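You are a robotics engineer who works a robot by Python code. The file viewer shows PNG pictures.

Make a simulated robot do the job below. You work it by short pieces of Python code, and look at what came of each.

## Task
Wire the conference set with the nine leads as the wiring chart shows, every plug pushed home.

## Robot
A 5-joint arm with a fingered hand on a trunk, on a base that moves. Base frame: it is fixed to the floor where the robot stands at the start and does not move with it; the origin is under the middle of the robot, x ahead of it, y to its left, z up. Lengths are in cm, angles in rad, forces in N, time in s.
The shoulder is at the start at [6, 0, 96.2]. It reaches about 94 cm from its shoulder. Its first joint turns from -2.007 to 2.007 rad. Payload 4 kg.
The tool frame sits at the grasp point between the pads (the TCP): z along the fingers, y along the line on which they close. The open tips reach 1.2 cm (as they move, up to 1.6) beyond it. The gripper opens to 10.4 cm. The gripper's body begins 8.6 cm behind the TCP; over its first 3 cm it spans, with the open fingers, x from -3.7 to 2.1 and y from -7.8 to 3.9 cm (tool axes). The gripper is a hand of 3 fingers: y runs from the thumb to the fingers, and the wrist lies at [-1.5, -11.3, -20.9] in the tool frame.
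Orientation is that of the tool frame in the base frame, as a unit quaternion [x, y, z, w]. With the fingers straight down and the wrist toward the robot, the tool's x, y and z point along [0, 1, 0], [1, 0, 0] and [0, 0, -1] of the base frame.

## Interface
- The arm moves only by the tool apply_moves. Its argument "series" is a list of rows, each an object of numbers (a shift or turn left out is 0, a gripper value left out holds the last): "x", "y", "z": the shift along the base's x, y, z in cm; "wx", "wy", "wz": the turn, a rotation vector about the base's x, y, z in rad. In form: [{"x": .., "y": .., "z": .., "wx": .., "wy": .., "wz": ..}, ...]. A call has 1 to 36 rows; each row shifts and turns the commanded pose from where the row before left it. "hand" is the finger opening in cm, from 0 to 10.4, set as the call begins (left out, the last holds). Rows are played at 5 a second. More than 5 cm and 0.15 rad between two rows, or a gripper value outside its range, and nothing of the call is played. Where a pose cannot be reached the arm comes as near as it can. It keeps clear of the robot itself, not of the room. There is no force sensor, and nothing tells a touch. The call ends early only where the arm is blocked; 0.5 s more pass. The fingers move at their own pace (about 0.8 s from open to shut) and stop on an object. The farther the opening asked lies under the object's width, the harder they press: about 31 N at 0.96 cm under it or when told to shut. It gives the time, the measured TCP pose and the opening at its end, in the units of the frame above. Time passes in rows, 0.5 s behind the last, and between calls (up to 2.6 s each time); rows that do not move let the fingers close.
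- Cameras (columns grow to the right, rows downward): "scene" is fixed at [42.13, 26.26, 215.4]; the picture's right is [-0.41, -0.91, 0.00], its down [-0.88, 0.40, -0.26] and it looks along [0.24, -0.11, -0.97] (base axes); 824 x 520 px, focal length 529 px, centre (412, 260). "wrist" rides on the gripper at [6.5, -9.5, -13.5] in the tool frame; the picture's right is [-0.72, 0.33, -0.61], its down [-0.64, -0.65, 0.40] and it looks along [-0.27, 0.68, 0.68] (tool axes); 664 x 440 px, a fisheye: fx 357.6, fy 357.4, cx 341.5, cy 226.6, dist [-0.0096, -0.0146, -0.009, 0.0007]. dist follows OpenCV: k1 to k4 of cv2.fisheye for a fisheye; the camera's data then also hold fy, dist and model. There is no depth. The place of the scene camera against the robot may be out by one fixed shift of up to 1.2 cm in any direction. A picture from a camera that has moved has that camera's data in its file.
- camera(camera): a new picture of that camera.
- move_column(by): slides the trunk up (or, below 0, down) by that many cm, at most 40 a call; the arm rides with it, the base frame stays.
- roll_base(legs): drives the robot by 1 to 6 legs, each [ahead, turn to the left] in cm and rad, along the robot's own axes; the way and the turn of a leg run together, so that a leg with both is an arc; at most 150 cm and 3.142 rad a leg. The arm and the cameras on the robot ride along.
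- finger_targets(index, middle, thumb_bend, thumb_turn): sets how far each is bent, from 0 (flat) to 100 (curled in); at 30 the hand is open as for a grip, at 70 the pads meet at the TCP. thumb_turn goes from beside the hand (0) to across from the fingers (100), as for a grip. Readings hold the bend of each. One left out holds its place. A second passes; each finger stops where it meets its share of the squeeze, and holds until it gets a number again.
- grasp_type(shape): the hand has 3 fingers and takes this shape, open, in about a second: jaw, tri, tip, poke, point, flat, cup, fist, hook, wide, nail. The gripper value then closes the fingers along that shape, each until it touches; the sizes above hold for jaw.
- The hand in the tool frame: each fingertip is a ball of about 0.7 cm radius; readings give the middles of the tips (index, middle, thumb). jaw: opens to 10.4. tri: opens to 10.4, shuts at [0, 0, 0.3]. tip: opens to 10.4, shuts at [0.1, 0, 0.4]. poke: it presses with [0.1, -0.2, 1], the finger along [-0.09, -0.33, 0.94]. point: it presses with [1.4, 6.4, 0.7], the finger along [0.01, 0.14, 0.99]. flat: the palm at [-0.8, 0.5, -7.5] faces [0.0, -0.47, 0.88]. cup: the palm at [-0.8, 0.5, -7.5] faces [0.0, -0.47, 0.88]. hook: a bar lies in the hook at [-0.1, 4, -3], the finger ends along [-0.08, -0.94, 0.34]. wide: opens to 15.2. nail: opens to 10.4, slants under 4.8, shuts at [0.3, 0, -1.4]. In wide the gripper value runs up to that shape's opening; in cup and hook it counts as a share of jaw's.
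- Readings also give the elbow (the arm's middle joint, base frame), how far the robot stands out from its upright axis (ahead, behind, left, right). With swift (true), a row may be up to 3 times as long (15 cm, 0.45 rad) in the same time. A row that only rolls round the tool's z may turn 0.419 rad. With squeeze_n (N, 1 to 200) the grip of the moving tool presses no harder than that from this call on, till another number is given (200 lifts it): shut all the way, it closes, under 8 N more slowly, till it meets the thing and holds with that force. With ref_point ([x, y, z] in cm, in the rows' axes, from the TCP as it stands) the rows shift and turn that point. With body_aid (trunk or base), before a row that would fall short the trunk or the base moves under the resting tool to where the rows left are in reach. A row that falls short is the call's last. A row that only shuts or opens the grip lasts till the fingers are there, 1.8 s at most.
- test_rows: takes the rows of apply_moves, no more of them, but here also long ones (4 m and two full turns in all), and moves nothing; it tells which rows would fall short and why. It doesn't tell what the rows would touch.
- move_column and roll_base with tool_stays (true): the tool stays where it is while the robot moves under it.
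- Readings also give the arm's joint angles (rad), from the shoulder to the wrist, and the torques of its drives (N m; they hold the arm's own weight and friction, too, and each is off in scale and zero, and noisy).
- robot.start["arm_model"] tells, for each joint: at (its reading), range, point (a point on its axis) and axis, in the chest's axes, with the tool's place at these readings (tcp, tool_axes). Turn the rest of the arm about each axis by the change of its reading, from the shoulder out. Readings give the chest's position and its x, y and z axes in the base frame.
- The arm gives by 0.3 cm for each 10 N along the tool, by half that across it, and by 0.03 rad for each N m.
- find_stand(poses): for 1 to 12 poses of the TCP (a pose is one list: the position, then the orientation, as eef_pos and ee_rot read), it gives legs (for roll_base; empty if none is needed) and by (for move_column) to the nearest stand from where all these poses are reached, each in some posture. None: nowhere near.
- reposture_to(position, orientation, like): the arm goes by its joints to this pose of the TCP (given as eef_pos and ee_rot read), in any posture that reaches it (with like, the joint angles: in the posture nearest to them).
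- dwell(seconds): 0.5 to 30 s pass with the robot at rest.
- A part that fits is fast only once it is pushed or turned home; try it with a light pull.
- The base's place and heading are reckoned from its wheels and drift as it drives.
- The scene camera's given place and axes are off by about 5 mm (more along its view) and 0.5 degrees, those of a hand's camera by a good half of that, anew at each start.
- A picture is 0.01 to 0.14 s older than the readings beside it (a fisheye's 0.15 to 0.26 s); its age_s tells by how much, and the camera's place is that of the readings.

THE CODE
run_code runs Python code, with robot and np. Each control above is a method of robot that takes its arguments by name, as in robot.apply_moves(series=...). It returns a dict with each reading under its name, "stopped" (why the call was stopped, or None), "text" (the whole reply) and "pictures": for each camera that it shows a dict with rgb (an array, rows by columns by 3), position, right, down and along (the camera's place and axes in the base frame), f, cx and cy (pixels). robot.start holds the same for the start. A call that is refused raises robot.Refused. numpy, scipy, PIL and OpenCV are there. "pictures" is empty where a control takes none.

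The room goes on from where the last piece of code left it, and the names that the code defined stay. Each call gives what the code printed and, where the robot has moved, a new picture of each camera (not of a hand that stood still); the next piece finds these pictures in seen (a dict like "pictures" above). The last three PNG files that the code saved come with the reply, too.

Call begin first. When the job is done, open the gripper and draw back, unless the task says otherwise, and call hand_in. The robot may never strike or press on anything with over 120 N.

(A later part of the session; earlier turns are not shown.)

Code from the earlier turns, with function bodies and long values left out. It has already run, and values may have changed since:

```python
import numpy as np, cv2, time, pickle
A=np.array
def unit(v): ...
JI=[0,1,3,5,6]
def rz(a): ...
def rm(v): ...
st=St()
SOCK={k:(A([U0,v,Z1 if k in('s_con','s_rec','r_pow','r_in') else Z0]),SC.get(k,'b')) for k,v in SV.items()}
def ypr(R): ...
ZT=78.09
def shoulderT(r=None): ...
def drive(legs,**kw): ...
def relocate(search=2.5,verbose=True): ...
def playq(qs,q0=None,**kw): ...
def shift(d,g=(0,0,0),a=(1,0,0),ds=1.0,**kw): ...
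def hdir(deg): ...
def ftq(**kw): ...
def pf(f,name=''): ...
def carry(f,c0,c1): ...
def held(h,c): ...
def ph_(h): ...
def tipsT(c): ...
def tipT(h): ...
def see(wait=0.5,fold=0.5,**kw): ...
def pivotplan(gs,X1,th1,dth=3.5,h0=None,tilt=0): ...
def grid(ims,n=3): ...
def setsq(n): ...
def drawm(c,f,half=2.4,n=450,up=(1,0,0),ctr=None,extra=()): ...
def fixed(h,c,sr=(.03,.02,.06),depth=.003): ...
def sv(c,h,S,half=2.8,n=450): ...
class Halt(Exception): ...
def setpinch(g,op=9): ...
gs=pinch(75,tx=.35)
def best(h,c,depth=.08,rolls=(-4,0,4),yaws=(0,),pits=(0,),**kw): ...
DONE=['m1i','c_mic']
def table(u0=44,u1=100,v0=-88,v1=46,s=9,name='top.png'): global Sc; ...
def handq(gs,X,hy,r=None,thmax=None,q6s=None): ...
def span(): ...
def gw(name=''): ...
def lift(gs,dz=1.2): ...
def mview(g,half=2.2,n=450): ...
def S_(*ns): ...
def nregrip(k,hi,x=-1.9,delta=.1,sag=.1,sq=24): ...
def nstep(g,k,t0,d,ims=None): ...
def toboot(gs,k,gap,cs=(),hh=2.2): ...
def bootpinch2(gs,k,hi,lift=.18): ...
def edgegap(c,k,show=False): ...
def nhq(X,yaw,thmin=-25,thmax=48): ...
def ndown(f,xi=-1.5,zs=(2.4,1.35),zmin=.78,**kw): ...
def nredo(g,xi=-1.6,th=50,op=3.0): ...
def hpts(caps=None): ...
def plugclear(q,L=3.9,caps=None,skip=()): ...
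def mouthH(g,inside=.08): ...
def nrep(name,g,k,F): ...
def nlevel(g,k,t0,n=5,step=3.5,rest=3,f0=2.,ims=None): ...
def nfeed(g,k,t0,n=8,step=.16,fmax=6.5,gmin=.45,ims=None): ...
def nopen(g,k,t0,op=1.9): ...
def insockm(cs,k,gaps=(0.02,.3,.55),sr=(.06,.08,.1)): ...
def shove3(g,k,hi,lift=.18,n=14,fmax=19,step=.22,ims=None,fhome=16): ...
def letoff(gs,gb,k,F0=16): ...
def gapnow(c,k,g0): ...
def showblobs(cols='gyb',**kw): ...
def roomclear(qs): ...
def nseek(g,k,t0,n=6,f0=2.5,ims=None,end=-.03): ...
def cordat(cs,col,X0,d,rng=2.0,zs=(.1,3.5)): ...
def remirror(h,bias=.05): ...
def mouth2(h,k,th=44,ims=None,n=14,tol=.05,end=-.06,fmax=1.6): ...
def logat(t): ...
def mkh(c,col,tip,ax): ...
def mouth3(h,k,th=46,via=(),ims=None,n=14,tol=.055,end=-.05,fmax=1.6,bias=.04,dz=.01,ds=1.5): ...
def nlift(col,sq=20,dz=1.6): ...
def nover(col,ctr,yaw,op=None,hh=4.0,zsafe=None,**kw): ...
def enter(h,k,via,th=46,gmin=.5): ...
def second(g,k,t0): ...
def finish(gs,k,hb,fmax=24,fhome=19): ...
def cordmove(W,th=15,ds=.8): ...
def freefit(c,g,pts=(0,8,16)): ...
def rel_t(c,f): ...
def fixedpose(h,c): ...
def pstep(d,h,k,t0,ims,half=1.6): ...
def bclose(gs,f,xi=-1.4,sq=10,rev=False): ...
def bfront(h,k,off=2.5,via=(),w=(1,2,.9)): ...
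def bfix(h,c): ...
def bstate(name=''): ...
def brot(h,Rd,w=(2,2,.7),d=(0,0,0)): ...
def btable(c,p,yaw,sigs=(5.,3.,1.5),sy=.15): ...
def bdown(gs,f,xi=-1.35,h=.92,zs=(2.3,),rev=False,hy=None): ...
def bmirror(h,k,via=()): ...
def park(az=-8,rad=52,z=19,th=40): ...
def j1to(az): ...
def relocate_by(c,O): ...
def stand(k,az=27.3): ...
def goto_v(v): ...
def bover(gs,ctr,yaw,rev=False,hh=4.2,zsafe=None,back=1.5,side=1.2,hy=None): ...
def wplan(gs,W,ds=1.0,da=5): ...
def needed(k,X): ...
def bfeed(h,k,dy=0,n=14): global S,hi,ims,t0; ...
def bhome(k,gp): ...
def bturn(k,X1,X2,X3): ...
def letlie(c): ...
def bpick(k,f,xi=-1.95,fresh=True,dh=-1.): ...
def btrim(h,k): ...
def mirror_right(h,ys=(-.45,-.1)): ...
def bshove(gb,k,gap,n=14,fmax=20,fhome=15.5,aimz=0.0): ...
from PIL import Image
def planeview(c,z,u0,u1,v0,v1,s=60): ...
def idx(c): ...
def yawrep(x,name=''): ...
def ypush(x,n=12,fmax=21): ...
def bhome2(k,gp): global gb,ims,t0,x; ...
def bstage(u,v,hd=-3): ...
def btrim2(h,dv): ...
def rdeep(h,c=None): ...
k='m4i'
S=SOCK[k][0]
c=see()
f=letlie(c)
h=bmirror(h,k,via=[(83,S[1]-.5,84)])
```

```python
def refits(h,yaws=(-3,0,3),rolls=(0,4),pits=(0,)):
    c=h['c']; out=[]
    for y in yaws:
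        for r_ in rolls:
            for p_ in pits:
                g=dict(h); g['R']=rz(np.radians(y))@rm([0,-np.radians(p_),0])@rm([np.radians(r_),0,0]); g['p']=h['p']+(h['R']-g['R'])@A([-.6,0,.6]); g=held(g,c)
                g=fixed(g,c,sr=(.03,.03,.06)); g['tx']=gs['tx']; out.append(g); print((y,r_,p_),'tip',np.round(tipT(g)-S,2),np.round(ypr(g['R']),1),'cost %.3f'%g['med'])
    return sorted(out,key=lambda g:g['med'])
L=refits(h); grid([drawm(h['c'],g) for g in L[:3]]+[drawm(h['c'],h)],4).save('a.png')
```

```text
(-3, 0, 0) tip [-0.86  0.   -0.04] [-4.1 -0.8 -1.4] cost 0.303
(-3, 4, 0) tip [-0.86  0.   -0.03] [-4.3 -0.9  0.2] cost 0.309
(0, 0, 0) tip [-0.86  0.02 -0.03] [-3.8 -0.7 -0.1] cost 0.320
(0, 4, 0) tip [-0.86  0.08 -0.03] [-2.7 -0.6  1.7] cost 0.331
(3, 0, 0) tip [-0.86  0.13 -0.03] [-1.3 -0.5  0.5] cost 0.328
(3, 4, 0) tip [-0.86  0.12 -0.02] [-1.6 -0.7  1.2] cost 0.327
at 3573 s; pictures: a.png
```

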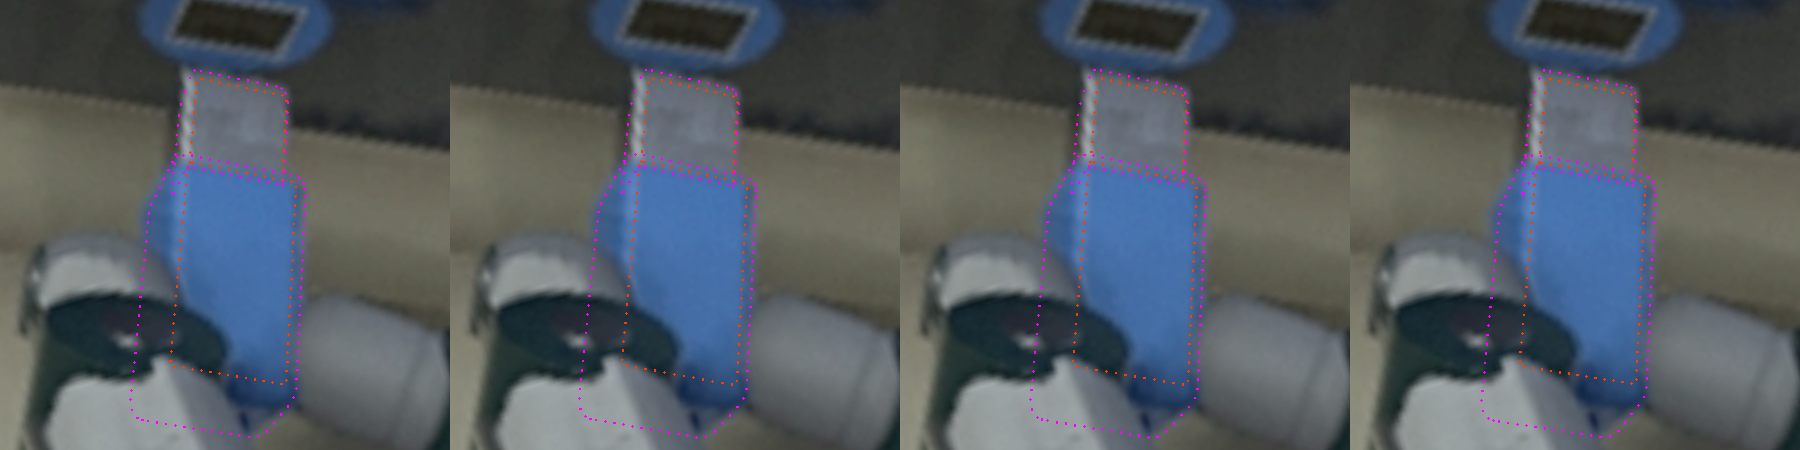

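```python
c=h['c']; g0=st.h; p,R=carry(g0,g0['c'],c); g=dict(h); g['R']=R; w=unit(p-c['position']); g['p']=p+w*((h['p']-p)@w); g=held(g,c); print(np.round(tipT(g)-S,2),np.round(ypr(R),1), 'depth change %.2f'%((h['p']-p)@w))
def rawcrop(c,x0=240,y0=270,w=110,hh=80,s=7): return Image.fromarray(cv2.resize(np.clip(c['rgb'][y0:y0+hh,x0:x0+w].astype(float)*1.5,0,255).astype(np.uint8),None,fx=s,fy=s,interpolation=cv2.INTER_CUBIC))
grid([rawcrop(g0['c']),rawcrop(c)],2).save('a.png'); grid([sv(c,g,S,half=2.2,n=700),mview(g,2.2,700)],2).save('fit.png')
```

```text
[-0.86  0.14  0.01] [-0.5  2.8  2.1] depth change 0.10
at 3573 s; pictures: a.png, fit.png
```

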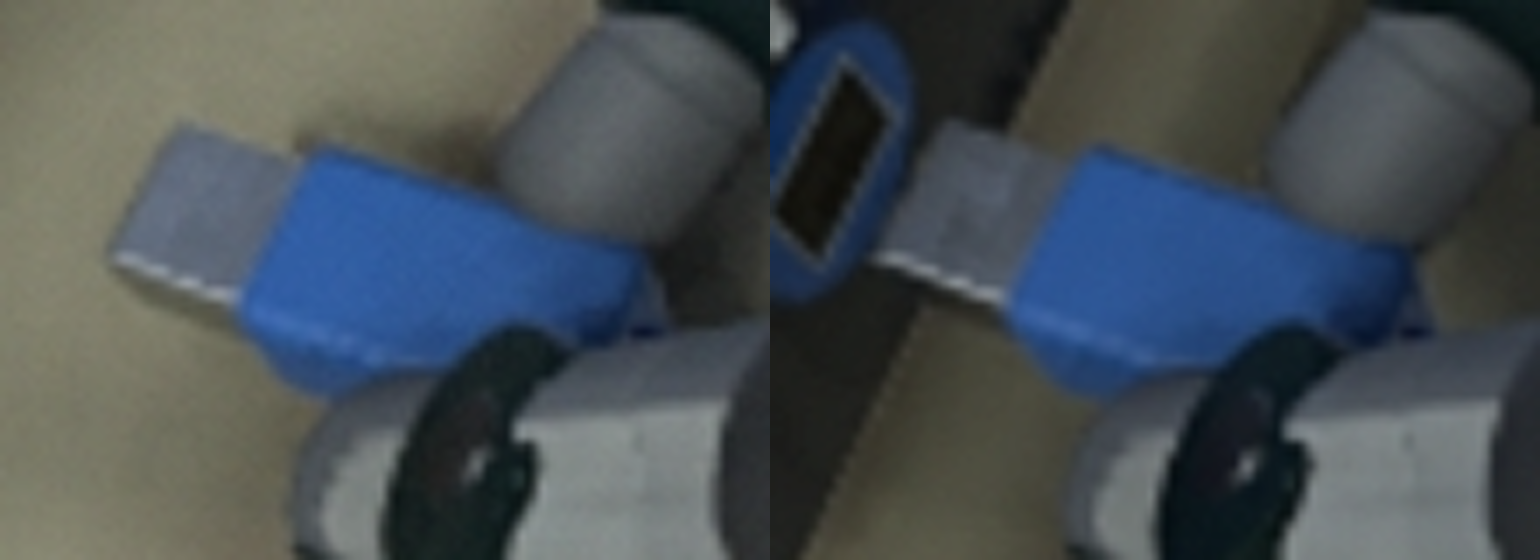

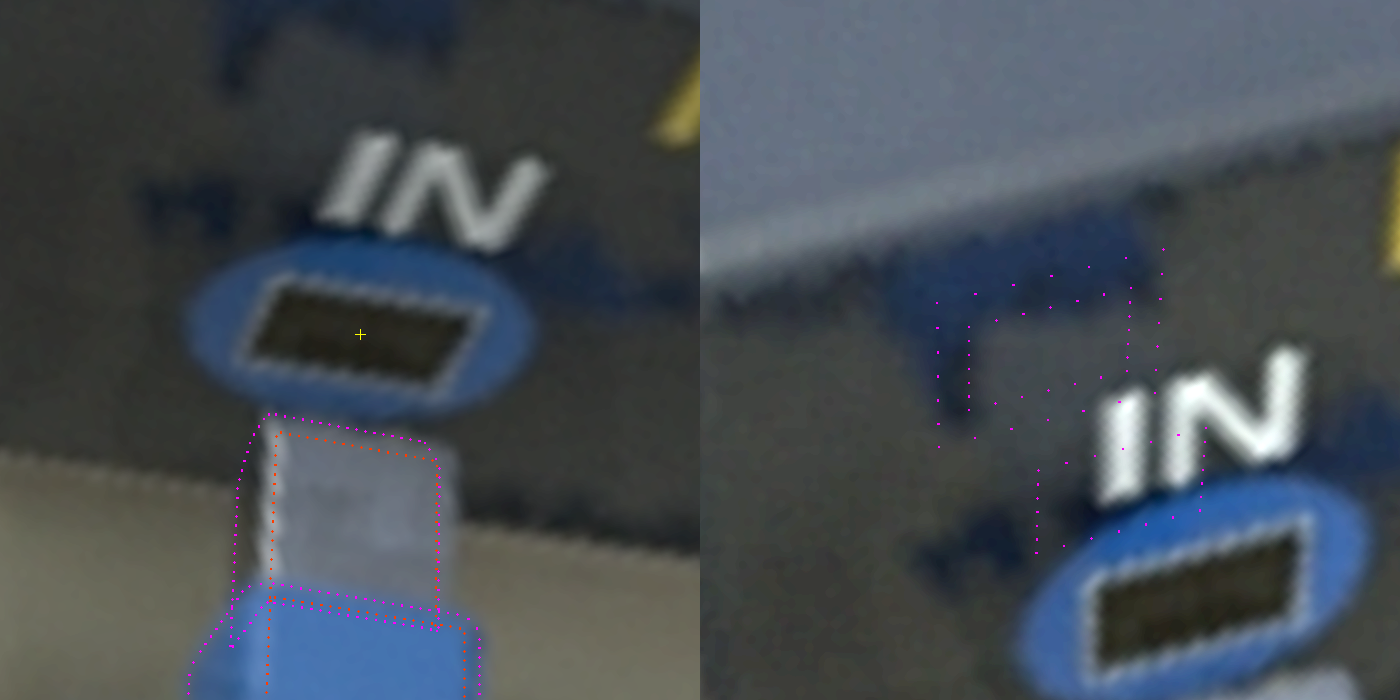

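```python
gp=bfeed(h,k,dy=-.05)
```

```text
tip-S [-0.5  -0.05  0.02] shift in hand [0.02 0.   0.02] width 0.95 F [ 0.  0. -0.] cost 0.29
  tip-S [-0.21  0.04  0.04] shift in hand [-0.02 -0.01 -0.01] width 0.95 F [ 0.4 -0.2 -0.2] cost 0.29
  tip-S [-0.12 -0.   -0.02] shift in hand [-0.01  0.   -0.02] width 0.95 F [0.1 0.  0.1] cost 0.30
  tip-S [ 0.04 -0.02 -0.04] shift in hand [ 0.   -0.02  0.01] width 0.95 F [0.2 0.1 0.1] cost 0.31
  tip-S [ 0.09 -0.03 -0.03] shift in hand [-0.05  0.03 -0.05] width 0.95 F [0.4 0.1 0.2] cost 0.31
  tip-S [ 0.11 -0.02 -0.02] shift in hand [-0.07 -0.03 -0.05] width 0.95 F [ 1.9  0.7 -0.1] cost 0.28
  resistance
start gap 1.16 F [1.2 1.1 0.3] fingers on body -1.78 w 0.95
push gap 1.07 F [ 1.8  0.8 -0. ] fingers on body -1.77 w 0.94
push gap 0.99 F [ 3.8  0.9 -0.2] fingers on body -1.78 w 0.94
push gap 0.89 F [ 4.7  1.1 -0.1] fingers on body -1.79 w 0.94
push gap 0.71 F [ 3.3  0.6 -0.1] fingers on body -1.80 w 0.94
push gap 0.64 F [ 5.1  1.1 -0.1] fingers on body -1.77 w 0.94
push gap 0.60 F [ 6.3  1.6 -0.2] fingers on body -1.74 w 0.94
push gap 0.57 F [ 7.3  0.5 -0.7] fingers on body -1.69 w 0.94
push gap 0.48 F [ 4.2  0.8 -0.1] fingers on body -1.55 w 0.84
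push gap 0.49 F [ 5.5  1.  -0.1] fingers on body -1.51 w 0.84
push gap 0.49 F [ 6.8  0.2 -0.4] fingers on body -1.35 w 0.84
at 3591 s; pictures: scene, wrist, push.png
```

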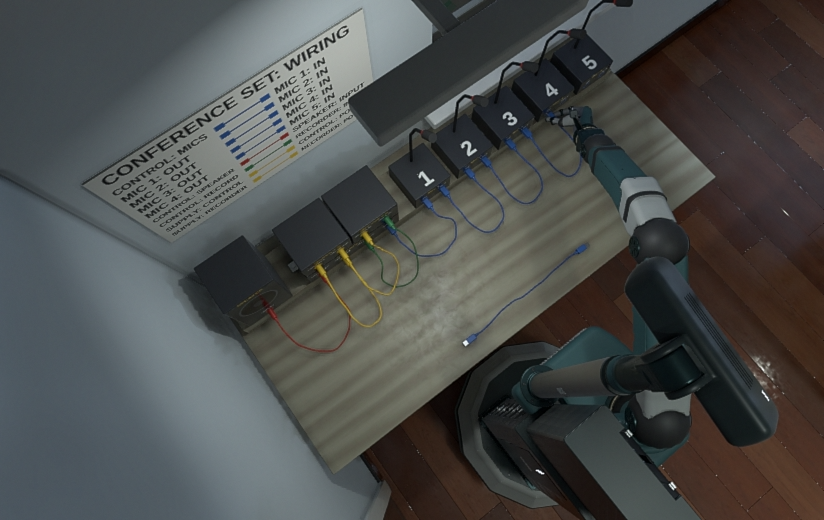

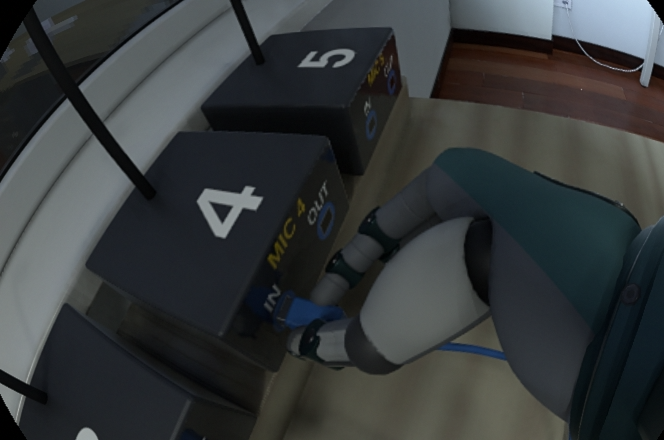

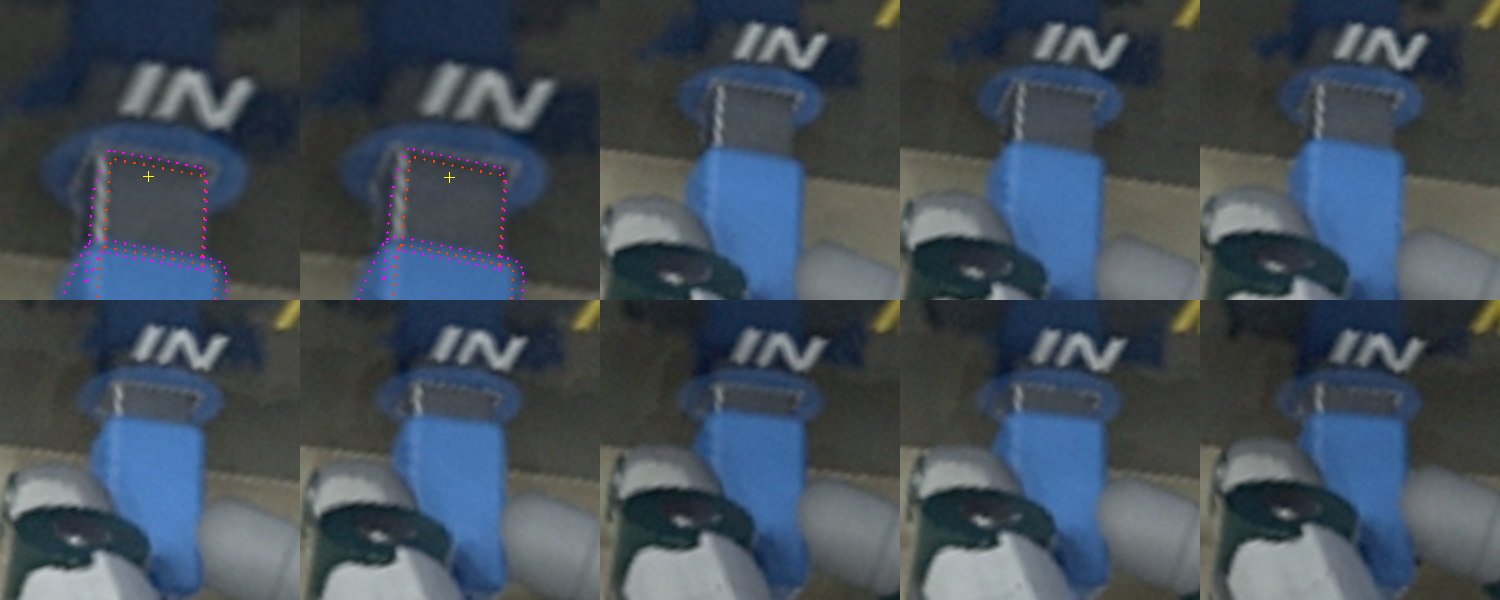

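```python
hv=bhome2(k,gp)
```

```text
free gap 0.44 ypr [-2.3 -1.1 -0.4] cost 0.16 I,T [[-3.86, -1.91, 0.32], [-4.12, 1.57, -0.21]] 
  boot span 1.85
pinched gap 0.48 ypr [ 5.4 -0.6 -1.5] cost 0.19 I,T [[-3.73, -0.65, 0.22], [-3.46, 0.86, -0.45]] 
side mid [-4.08 -0.21 -0.12] span 1.56 F [-0.3  0.5 -0.7] gap 0.50 ypr [ 3.1 -1.  -1.9] cost 0.20
side mid [-4.11 -0.04 -0.1 ] span 1.56 F [-0.6  0.5 -0.6] gap 0.49 ypr [ 1.4 -0.8 -1.4] cost 0.19
side mid [-3.99  0.02 -0.05] span 1.52 F [ 1.1  0.3 -0.8] gap 0.53 ypr [ 0.  -0.4 -1.9] cost 0.18
push e0.51 mid [-3.96  0.09  0.07] span 1.52 F [1.9 1.1 0.4] gap 0.44 ypr [ 1.3 -0.5 -1.7] cost 0.18
push e0.51 mid [-3.86  0.14 -0.2 ] span 1.62 F [3.7 1.  0.1] gap 0.47 ypr [ 0.2  0.8 -1.8] cost 0.20
push e0.45 mid [-3.83  0.17 -0.13] span 1.62 F [7.5 1.9 0.2] gap 0.41 ypr [ 0.6  1.2 -1.7] cost 0.17
push e0.17 mid [-3.52  0.11 -0.14] span 1.58 F [5.2 0.5 0.1] gap 0.01 ypr [ 1.5  2.7 -1.9] cost 0.16
push e0.05 mid [-3.41  0.14 -0.1 ] span 1.58 F [8.8 2.6 0.2] gap 0.01 ypr [ 0.8  1.7 -2. ] cost 0.17
push e0.05 mid [-3.39  0.17 -0.1 ] span 1.58 F [11.5  4.1  0. ] gap -0.02 ypr [ 0.4  1.5 -1.9] cost 0.17
push e0.05 mid [-3.32  0.13 -0.22] span 1.58 F [17.8  4.6 -0.3] gap -0.03 ypr [ 0.5  1.9 -1.9] cost 0.16
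m4i edge (0.046362698618645413, np.float64(14.09925191963589))
home? m4i gap -0.06 ypr [ 0.7 -0.1  0.2] cost 0.14 I,T [[-6.28, -0.54, 5.17], [-6.49, 3.8, 4.84]]
at 3622 s; pictures: scene, wrist, push.png, home.png
```

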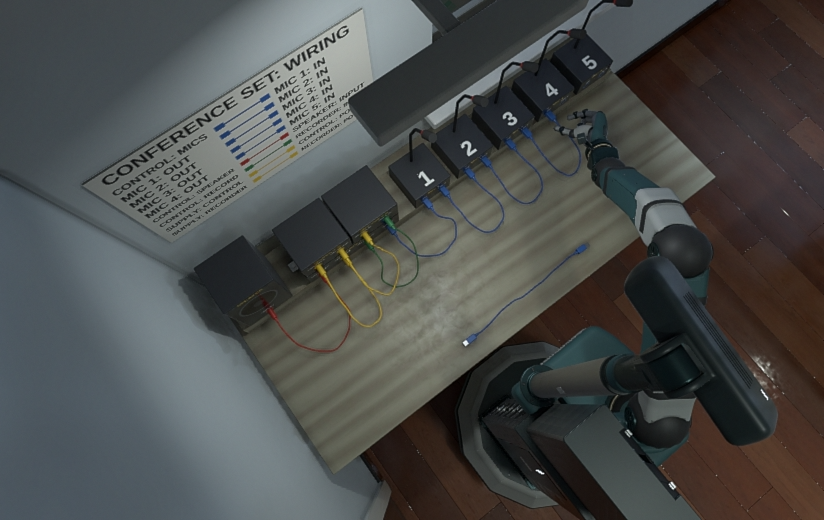

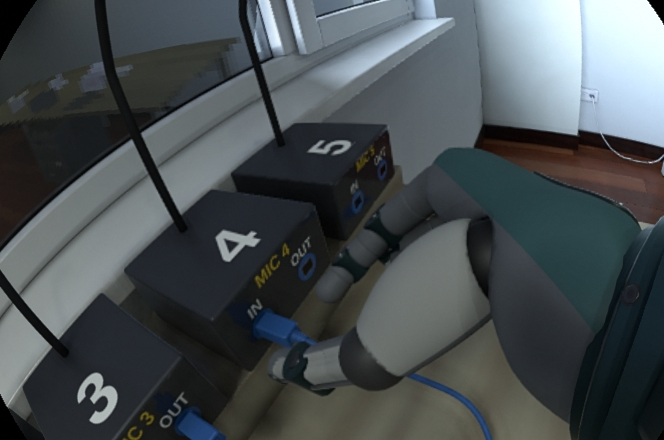

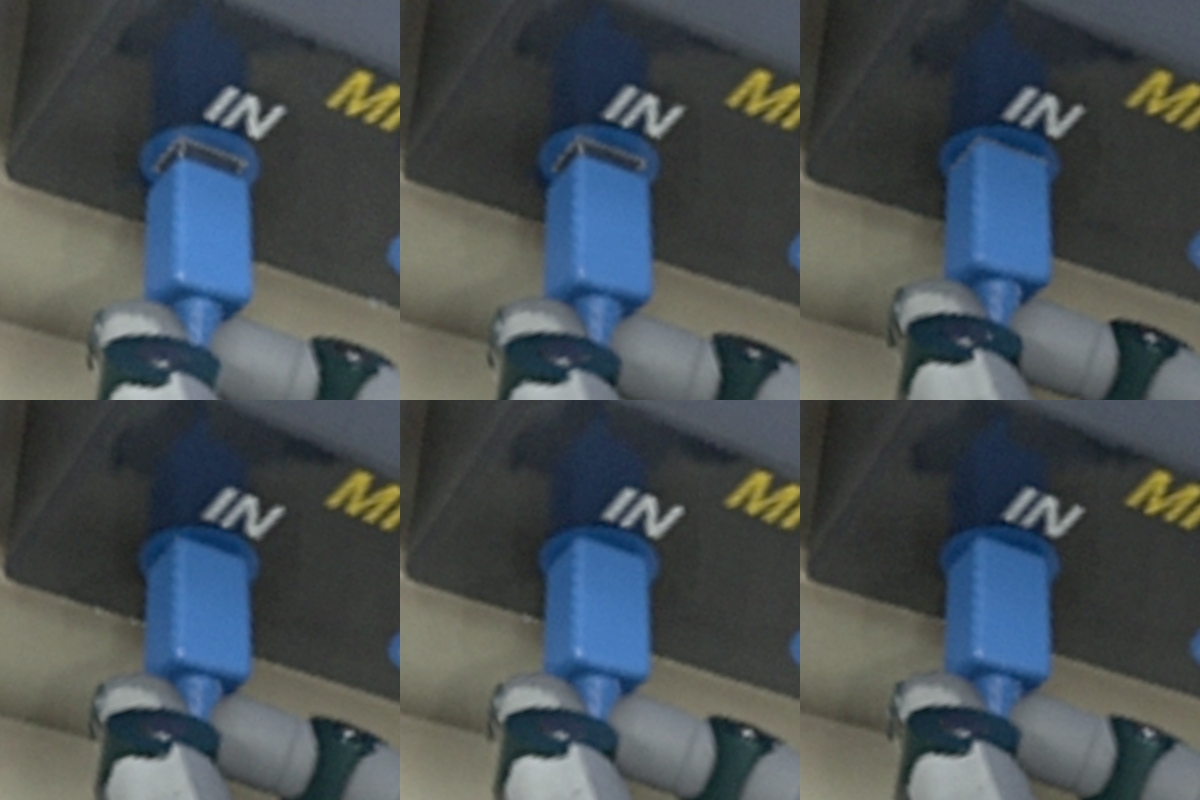

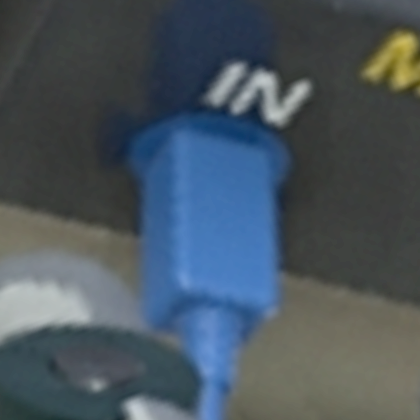

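```python
DONE.append(k); park(az=-12); s=shoulderT(); print(s)
for j1 in (-19.3,-24,-28,-32):
    dv=j1-s[1]; out=[]
    for hy in (-90,):
        q1,e,th,y2=handq(gs,A([53.2,-42-dv,ZT+.95]),hy); out.append('hy %d: e %.2f lean %.0f ->%.0f'%(hy,e,th,y2)+str(np.round(q1[JI],2)))
    print(j1,out)
table(46,92,-88,0,s=13)
```

```text
rows 11 zmin 89.4 umax 79.9 vmax -25.1 14.7
[ 17.392 -19.244 106.048]
-19.3 ['hy -90: e 0.00 lean -17 ->-90[-0.97  0.75  1.79  1.11  2.52]']
-24 ['hy -90: e 0.00 lean -13 ->-90[-1.08  0.68  1.92  1.01  2.65]']
-28 ['hy -90: e 0.00 lean -10 ->-90[-1.19  0.64  2.    0.95  2.77]']
-32 ['hy -90: e 0.00 lean -7 ->-90[-1.31  0.61  2.06  0.9   2.91]']
at 3626 s; pictures: scene, wrist, top.png
```

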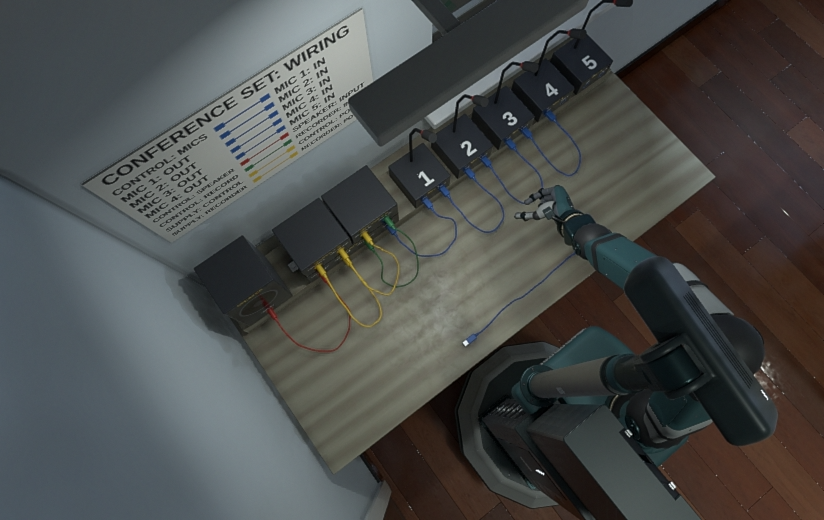

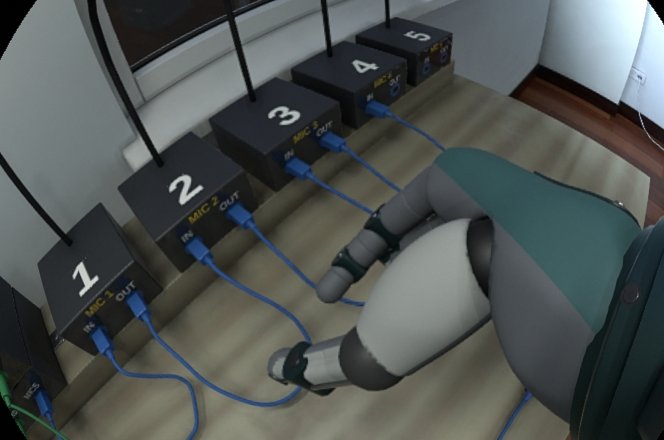

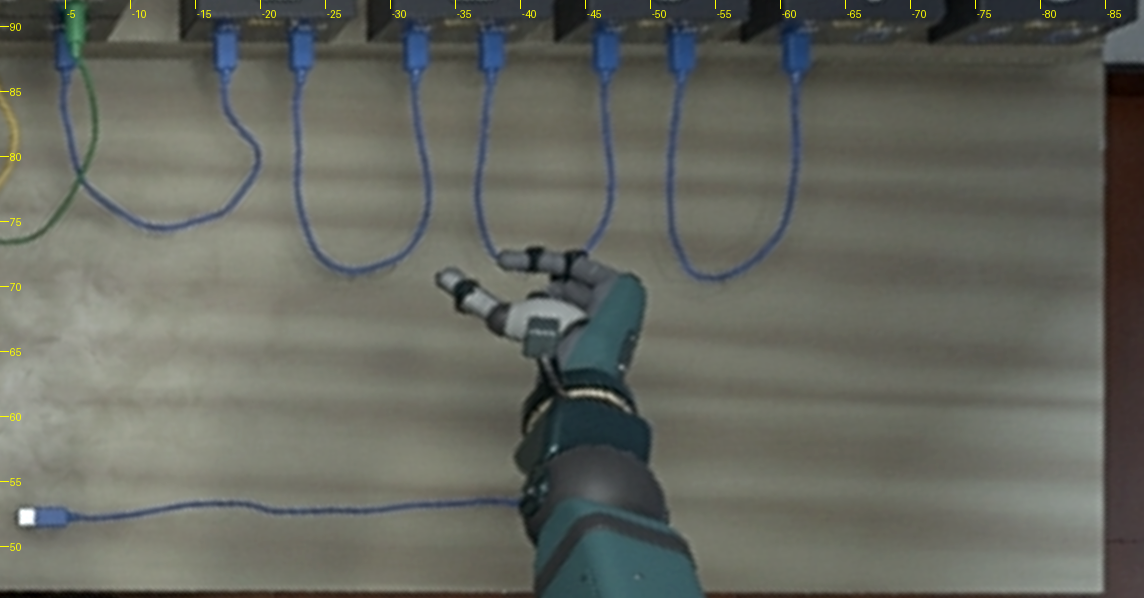

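```python
setpinch(gs,9); f=bover(gs,[53.2,-41.9],-90,zsafe=ZT+10); drawm(f['c'],f).save('fit.png')
```

```text
over: q [-0.967  0.679  1.801  1.174  2.524] lean -17.4 mismatch 0.0
 front [ 53.087 -43.346  78.692] ypr [-92.1   0.6  -0.2] n 2546 cost 0.28 sd [0.003 0.003 0.002] [0.2 0.2 0.1]
at 3632 s; pictures: scene, wrist, fit.png
```

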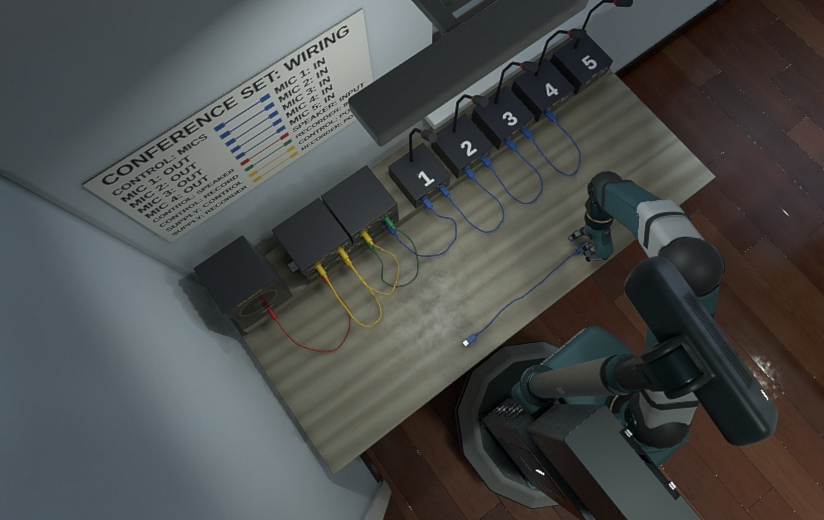

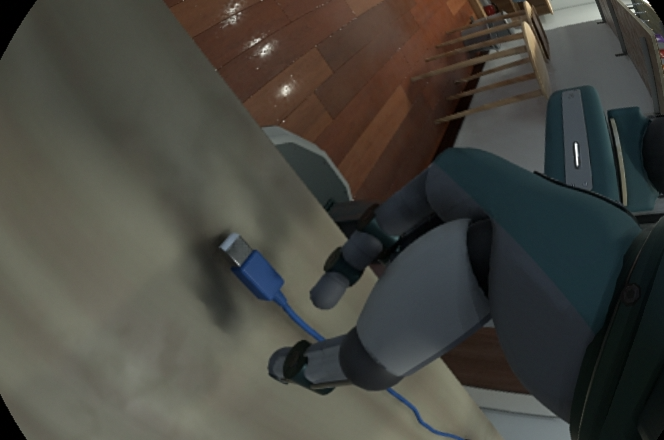

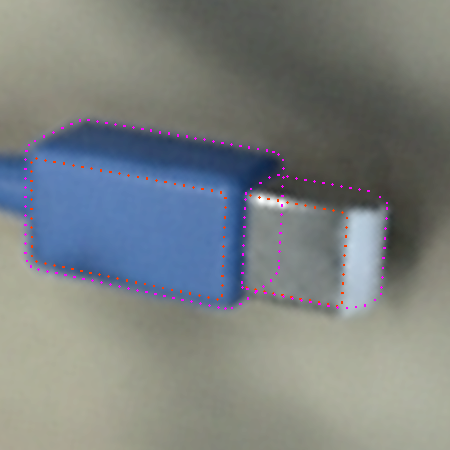

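```python
f=bdown(gs,f,xi=-1.4,h=.93); h=bclose(gs,f,xi=-1.4); lift(gs,.6)
playq(wplan(gs,[(57,-44,3.2,-88,-17),(60,-44,3.5,-70,-10)])); c=see(); gw('ready')
if span()<1.9: raise Halt('lost')
drive([[15,0]]); c=see(); gw(); print(np.round(shoulderT(),1),len(c['rings'])); table(46,92,-88,0,s=13)
```

```text
down: yaw -92.2 mismatch 0.1 lean -16.0 I,T [[-1.42, -1.61, 0.39], [-1.21, 2.16, 0.58]] F [-0.5 -0.5  0.2] cost 0.38
closed width 1.07 bend [75.0, 100.0, 58.0, 100.0] [ 0.59 -0.38 -0.29] [ 0.24 -2.76  0.41] span 2.51
  held: tip [ 2.994 -1.965 -0.284] axis [ 0.954 -0.196 -0.226] theta -18.7 side 21.8 ypr [-86.2   0.5  -0.5] cost 0.33 I,M,T [[-1.3, -1.19, 0.3], [-1.42, -2.07, 6.02], [-1.32, 1.31, 0.25]]
lifted width 1.07 bend [75.0, 100.0, 58.0, 99.0] [ 0.59 -0.38 -0.29] [ 0.24 -2.76  0.41] span 2.51
[[53.1, -42.0, 1.4, -92.2, -16.0], 'z 3.20 tilt -2', 'z 3.50 tilt -17'] rows 9 zmin 78.2 umax 65.4 vmax -39.6 room 23.4 ((21.7, 'm3i'), 'panel 26.20')
ready width 1.07 bend [75.0, 100.0, 58.0, 99.0] [ 0.59 -0.38 -0.29] [ 0.24 -2.76  0.41] span 2.51
 width 1.07 bend [75.0, 100.0, 58.0, 99.0] [ 0.59 -0.38 -0.29] [ 0.24 -2.76  0.41] span 2.51
[ 17.5 -34.4 106.1] 0
at 3645 s; pictures: scene, wrist, top.png
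```

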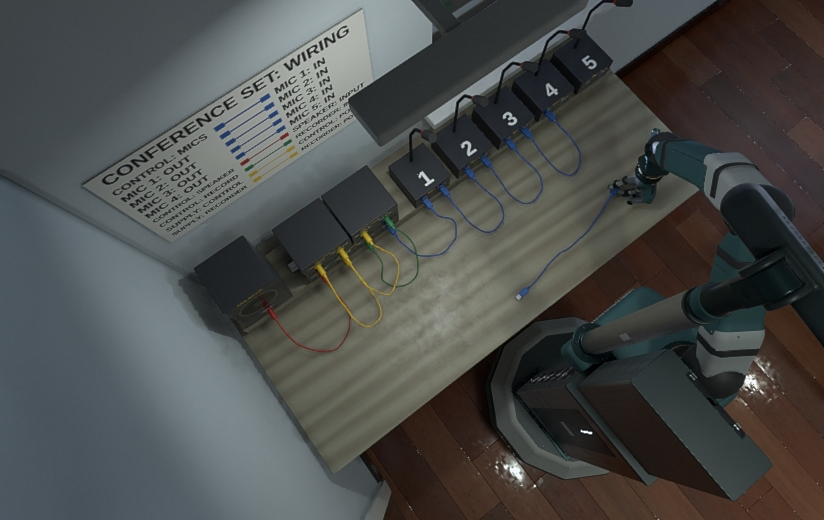

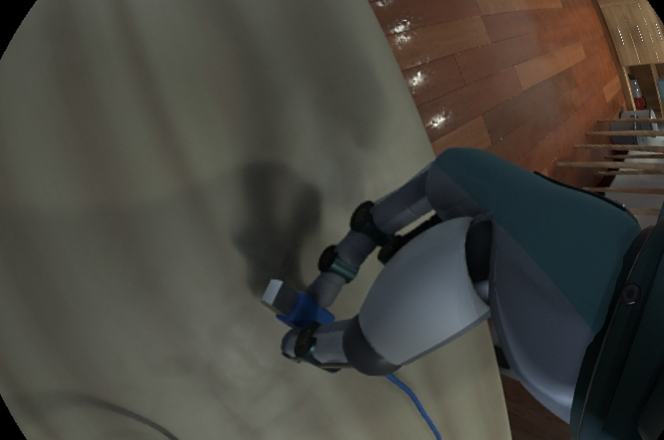

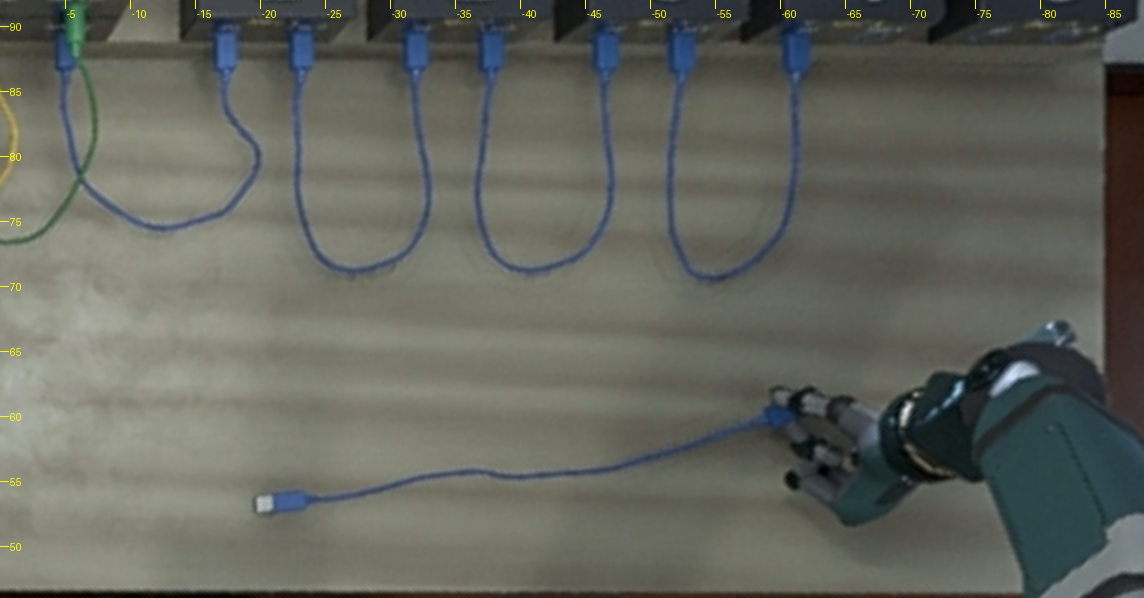

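```python
drive([[16,0]]); c=see(); gw(); print(np.round(shoulderT(),1))
playq(wplan(gs,[(60,-77,3.5,-45,-3),(61,-78,3.5,-20,5),(66,-78,3.2,-5,12)])); c=see(); gw('turned'); print(len(c['rings']))
if span()<1.9: raise Halt('lost')
G=(st.GR.copy(),st.Gt.copy()); c=relocate(1.8); print(np.round(st.Gt-G[1],2)); table(46,92,-88,0,s=13)
```

```text
width 1.07 bend [75.0, 100.0, 58.0, 99.0] [ 0.59 -0.38 -0.29] [ 0.24 -2.76  0.41] span 2.51
[ 17.6 -50.6 106.2]
[[60.2, -75.6, 3.6, -70.4, -10.0], 'z 3.50 tilt -24', 'z 3.50 tilt -23', 'z 3.20 tilt -18'] rows 17 zmin 78.5 umax 71.4 vmax -73.7 room 17.9 ((25.42, 'm4i'), 'panel 21.06')
turned width 1.07 bend [75.0, 100.0, 58.0, 99.0] [ 0.59 -0.38 -0.29] [ 0.24 -2.76  0.37] span 2.49
0
relocate: rings []
[0. 0. 0.]
at 3653 s; pictures: scene, wrist, top.png
```

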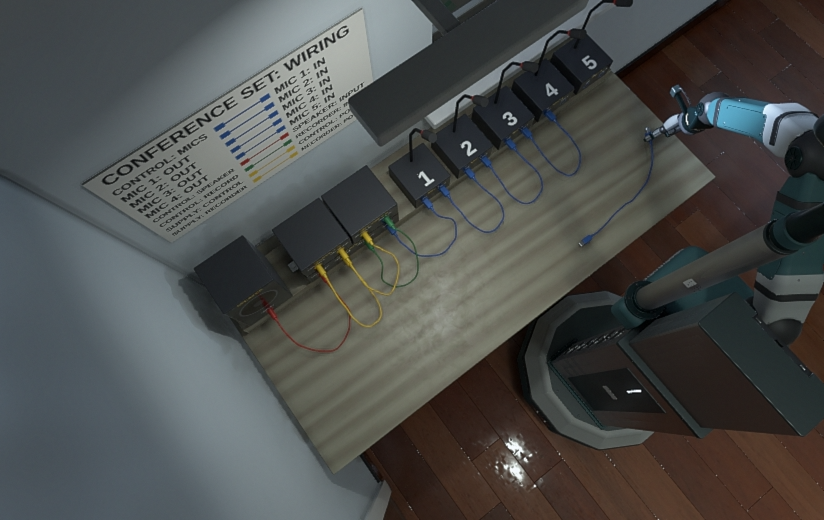

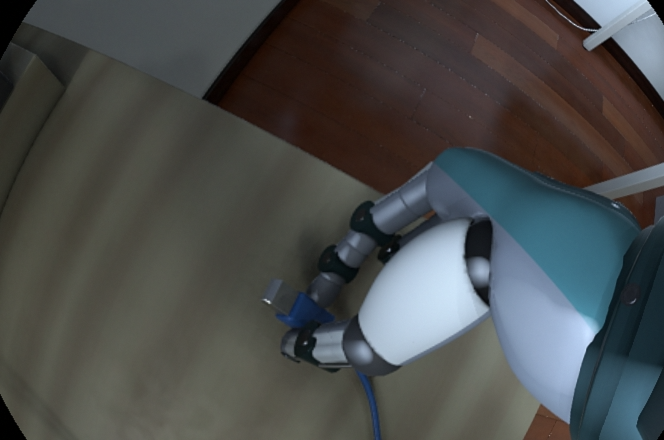

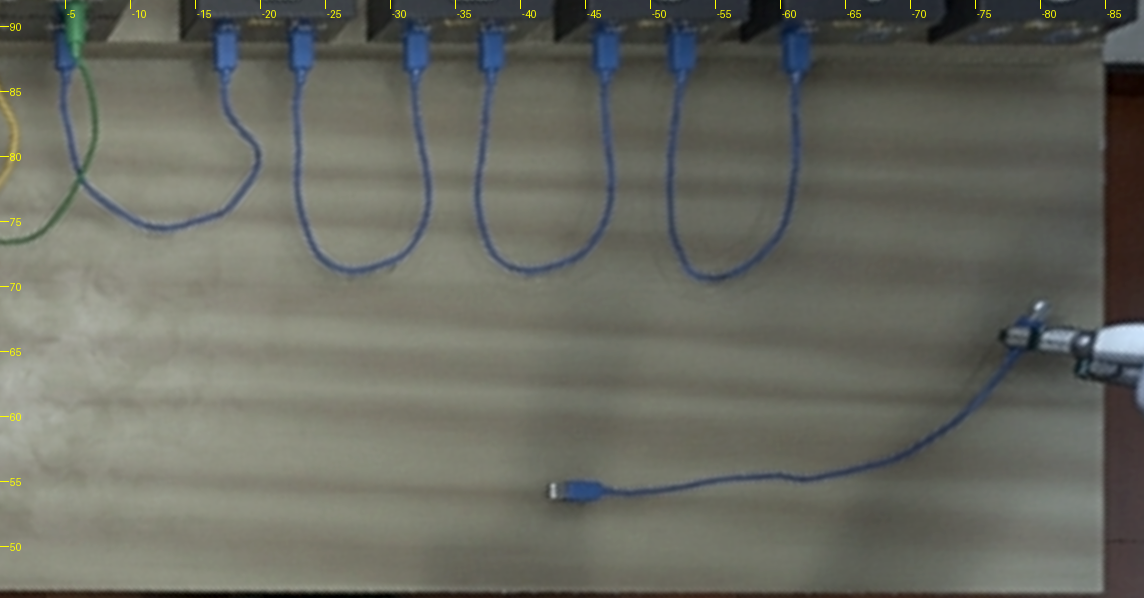

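```python
playq(wplan(gs,[(70,-77.5,2.4,5,18),(73,-77.3,1.6,8,22)])); c=see(); gw('down'); h=best(h,c,pits=(0,10,-10,-20),yaws=(0,-10),depth=.05); ph_(h); drawm(c,h).save('a.png')
playq(wplan(gs,[(73.3,-77.3,1.15,8,24)],ds=.3)); c=see(); gw('low'); G=tipsT(c)[[0,2]].mean(0)
setsq(200); ftq(thumb_bend=gs['tb']-8); shift([-.3,-.1,.8],g=gs['g'],a=gs['y'],ds=.4); shift([-1,1,1.8],g=gs['g'],a=gs['y'],ds=.6); c=see()
fR=btable(c,G+hdir(0)*1.4,0,sigs=(8.,5.,3.,1.5),sy=.25); fR['c']=c; pf(fR); drawm(c,fR).save('fit.png'); table(46,92,-88,0,s=13)
```

```text
[[65.9, -78.1, 3.2, -5.3, 12.0], 'z 2.40 tilt -12', 'z 1.60 tilt -9'] rows 9 zmin 76.9 umax 75.3 vmax -72.5 room 12.8 ((20.99, 'm4i'), 'panel 13.46')
down width 1.08 bend [75.0, 100.0, 58.0, 99.0] [ 0.59 -0.38 -0.29] [ 0.24 -2.76  0.37] span 2.49
  held: tip [ 3.14  -1.625  0.266] axis [ 0.995 -0.008  0.101] theta 4.6 side 18.3 ypr [ 5.3 16.9  3.6] cost 0.30 I,M,T [[-1.3, -1.25, -0.12], [-3.37, -2.63, 5.11], [-1.56, 1.22, -0.0]]
[[73.1, -77.0, 1.7, 8.2, 21.5], 'z 1.15 tilt -7'] rows 3 zmin 76.3 umax 75.2 vmax -72.4 room 12.8 ((21.29, 'm4i'), 'panel 13.36')
low width 1.0 bend [75.0, 100.0, 58.0, 99.0] [ 0.59 -0.38 -0.29] [ 0.24 -2.76  0.37] span 2.49
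 front [ 74.769 -77.092  78.695] ypr [-8.6  0.2  0.2] n 2221 cost 0.18 sd [0.005 0.003 0.002] [0.2 0.2 0.2]
at 3661 s; pictures: scene, wrist, a.png, fit.png, top.png
```

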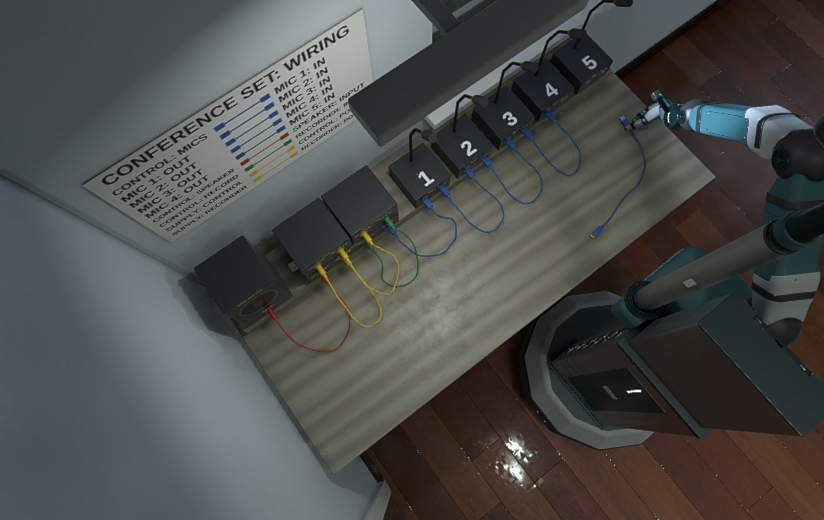

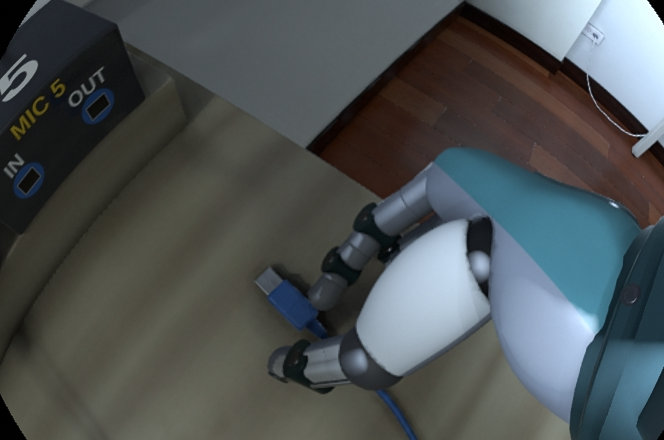

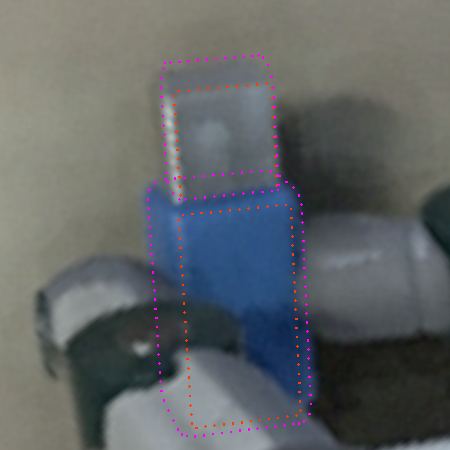

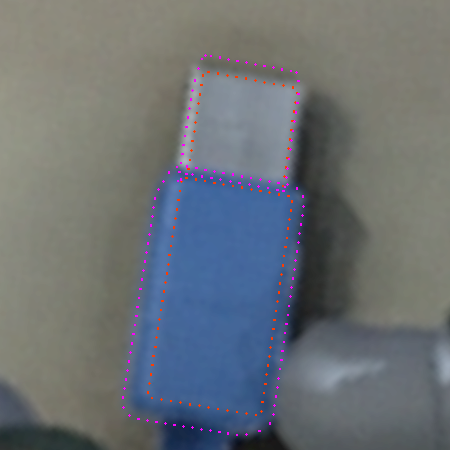

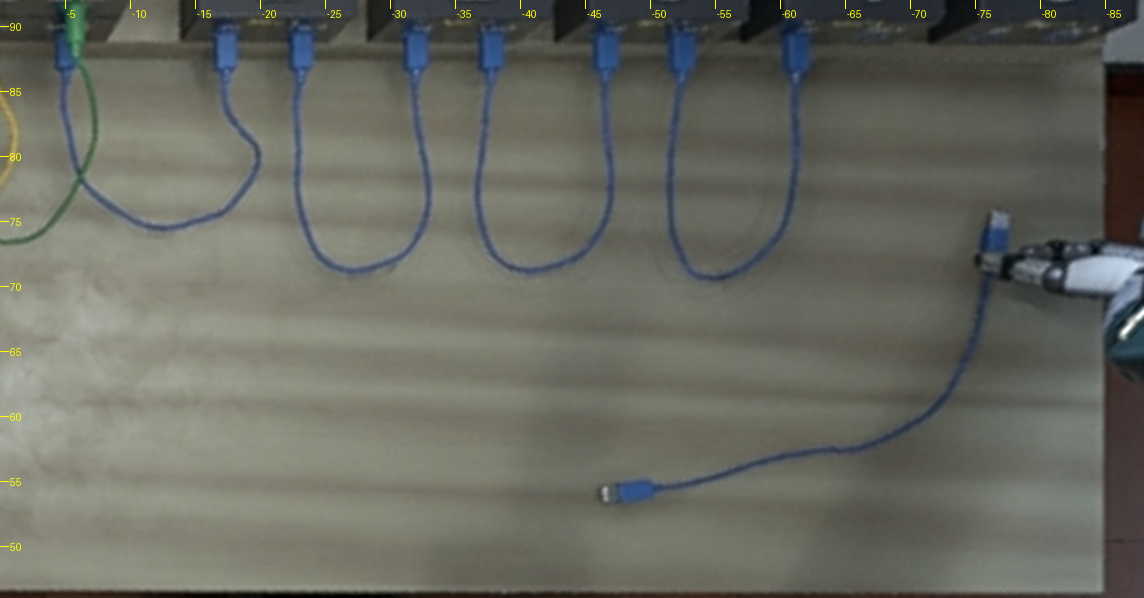

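```python
k='m4o'; S=SOCK[k][0]; park(az=-8); c=stand(k,az=29); setpinch(gs,9); f=bover(gs,[54.2,-48.8],96,zsafe=ZT+8); drawm(f['c'],f).save('fit.png')
```

```text
rows 10 zmin 81.9 umax 73.2 vmax -53.2 15.4
relocate 2 rings: shift [-0.03  -0.087] turn deg 0.17 dz -0.00 rms 0.00
relocate 3 rings: shift [-0.051 -0.082] turn deg 0.08 dz 0.03 rms 0.04
base [ 17.1 -20.3] -89.5 J1 [ 17.4 -26.4 106. ]
over: q [-1.045  0.445  2.265 -0.092 -0.649] lean -18.5 mismatch 0.0
 front [ 54.033 -47.71   78.694] ypr [99.1  0.3 -0.1] n 2420 cost 0.39 sd [0.004 0.005 0.002] [0.2 0.2 0.2]
at 3674 s; pictures: scene, wrist, fit.png
```

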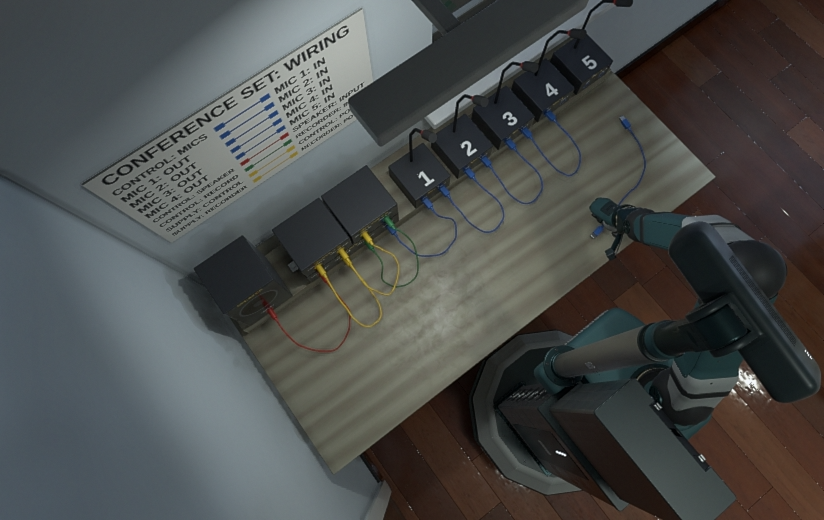

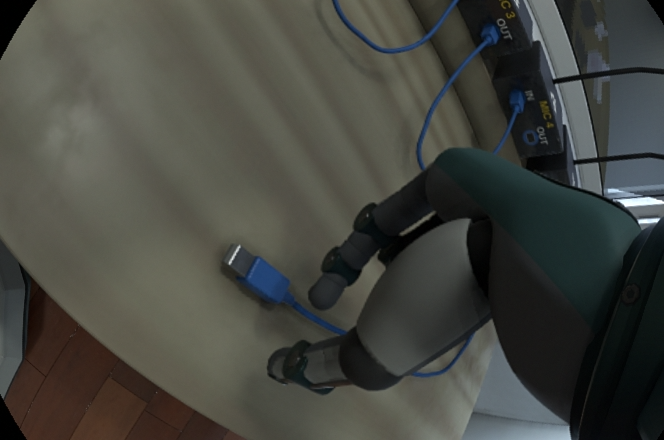

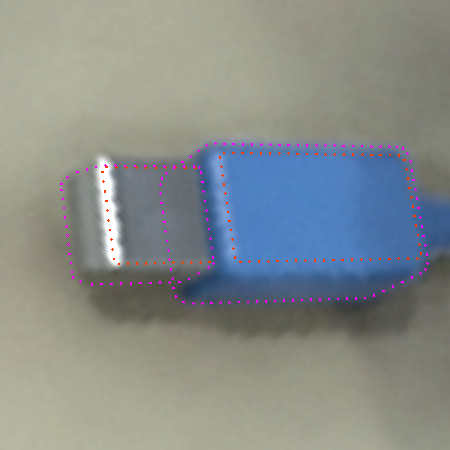

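```python
f=bdown(gs,f,xi=-1.4,h=.93); h=bclose(gs,f,xi=-1.4); lift(gs,.5)
playq(pivotplan(gs,A([58,-49.5,ZT+1.2]),-5)); playq(pivotplan(gs,A([61,-53,ZT+1.05]),15)); c=see(); gw('half')
if span()<1.9: raise Halt('lost')
playq(pivotplan(gs,A([64,-59,ZT+1.0]),32)); c=see(); gw('on'); table(46,92,-88,-14,s=14)
```

```text
down: yaw 99.7 mismatch -0.6 lean -20.6 I,T [[-1.49, -1.61, 0.36], [-1.29, 2.18, 0.53]] F [-0.3  0.5  0.7] cost 0.40
closed width 1.03 bend [74.0, 100.0, 61.0, 100.0] [ 0.52 -0.24 -0.31] [-0.04 -2.64  0.5 ] span 2.59
  held: tip [ 2.82  -1.936 -0.575] axis [ 0.878 -0.288 -0.382] theta -30.7 side 20.3 ypr [108.1   6.8  -0.1] cost 0.41 I,M,T [[-1.3, -1.09, 0.49], [-0.31, -1.87, 6.11], [-1.41, 1.5, 0.43]]
lifted width 1.03 bend [74.0, 100.0, 68.0, 100.0] [ 0.52 -0.24 -0.31] [ 0.13 -2.53  0.54] span 2.47
half width 0.91 bend [75.0, 100.0, 68.0, 100.0] [ 0.52 -0.24 -0.31] [ 0.18 -2.42  0.51] span 2.35
on width 0.86 bend [74.0, 100.0, 68.0, 99.0] [ 0.47 -0.35 -0.28] [ 0.4  -2.47  0.47] span 2.25
at 3689 s; pictures: scene, wrist, top.png
```

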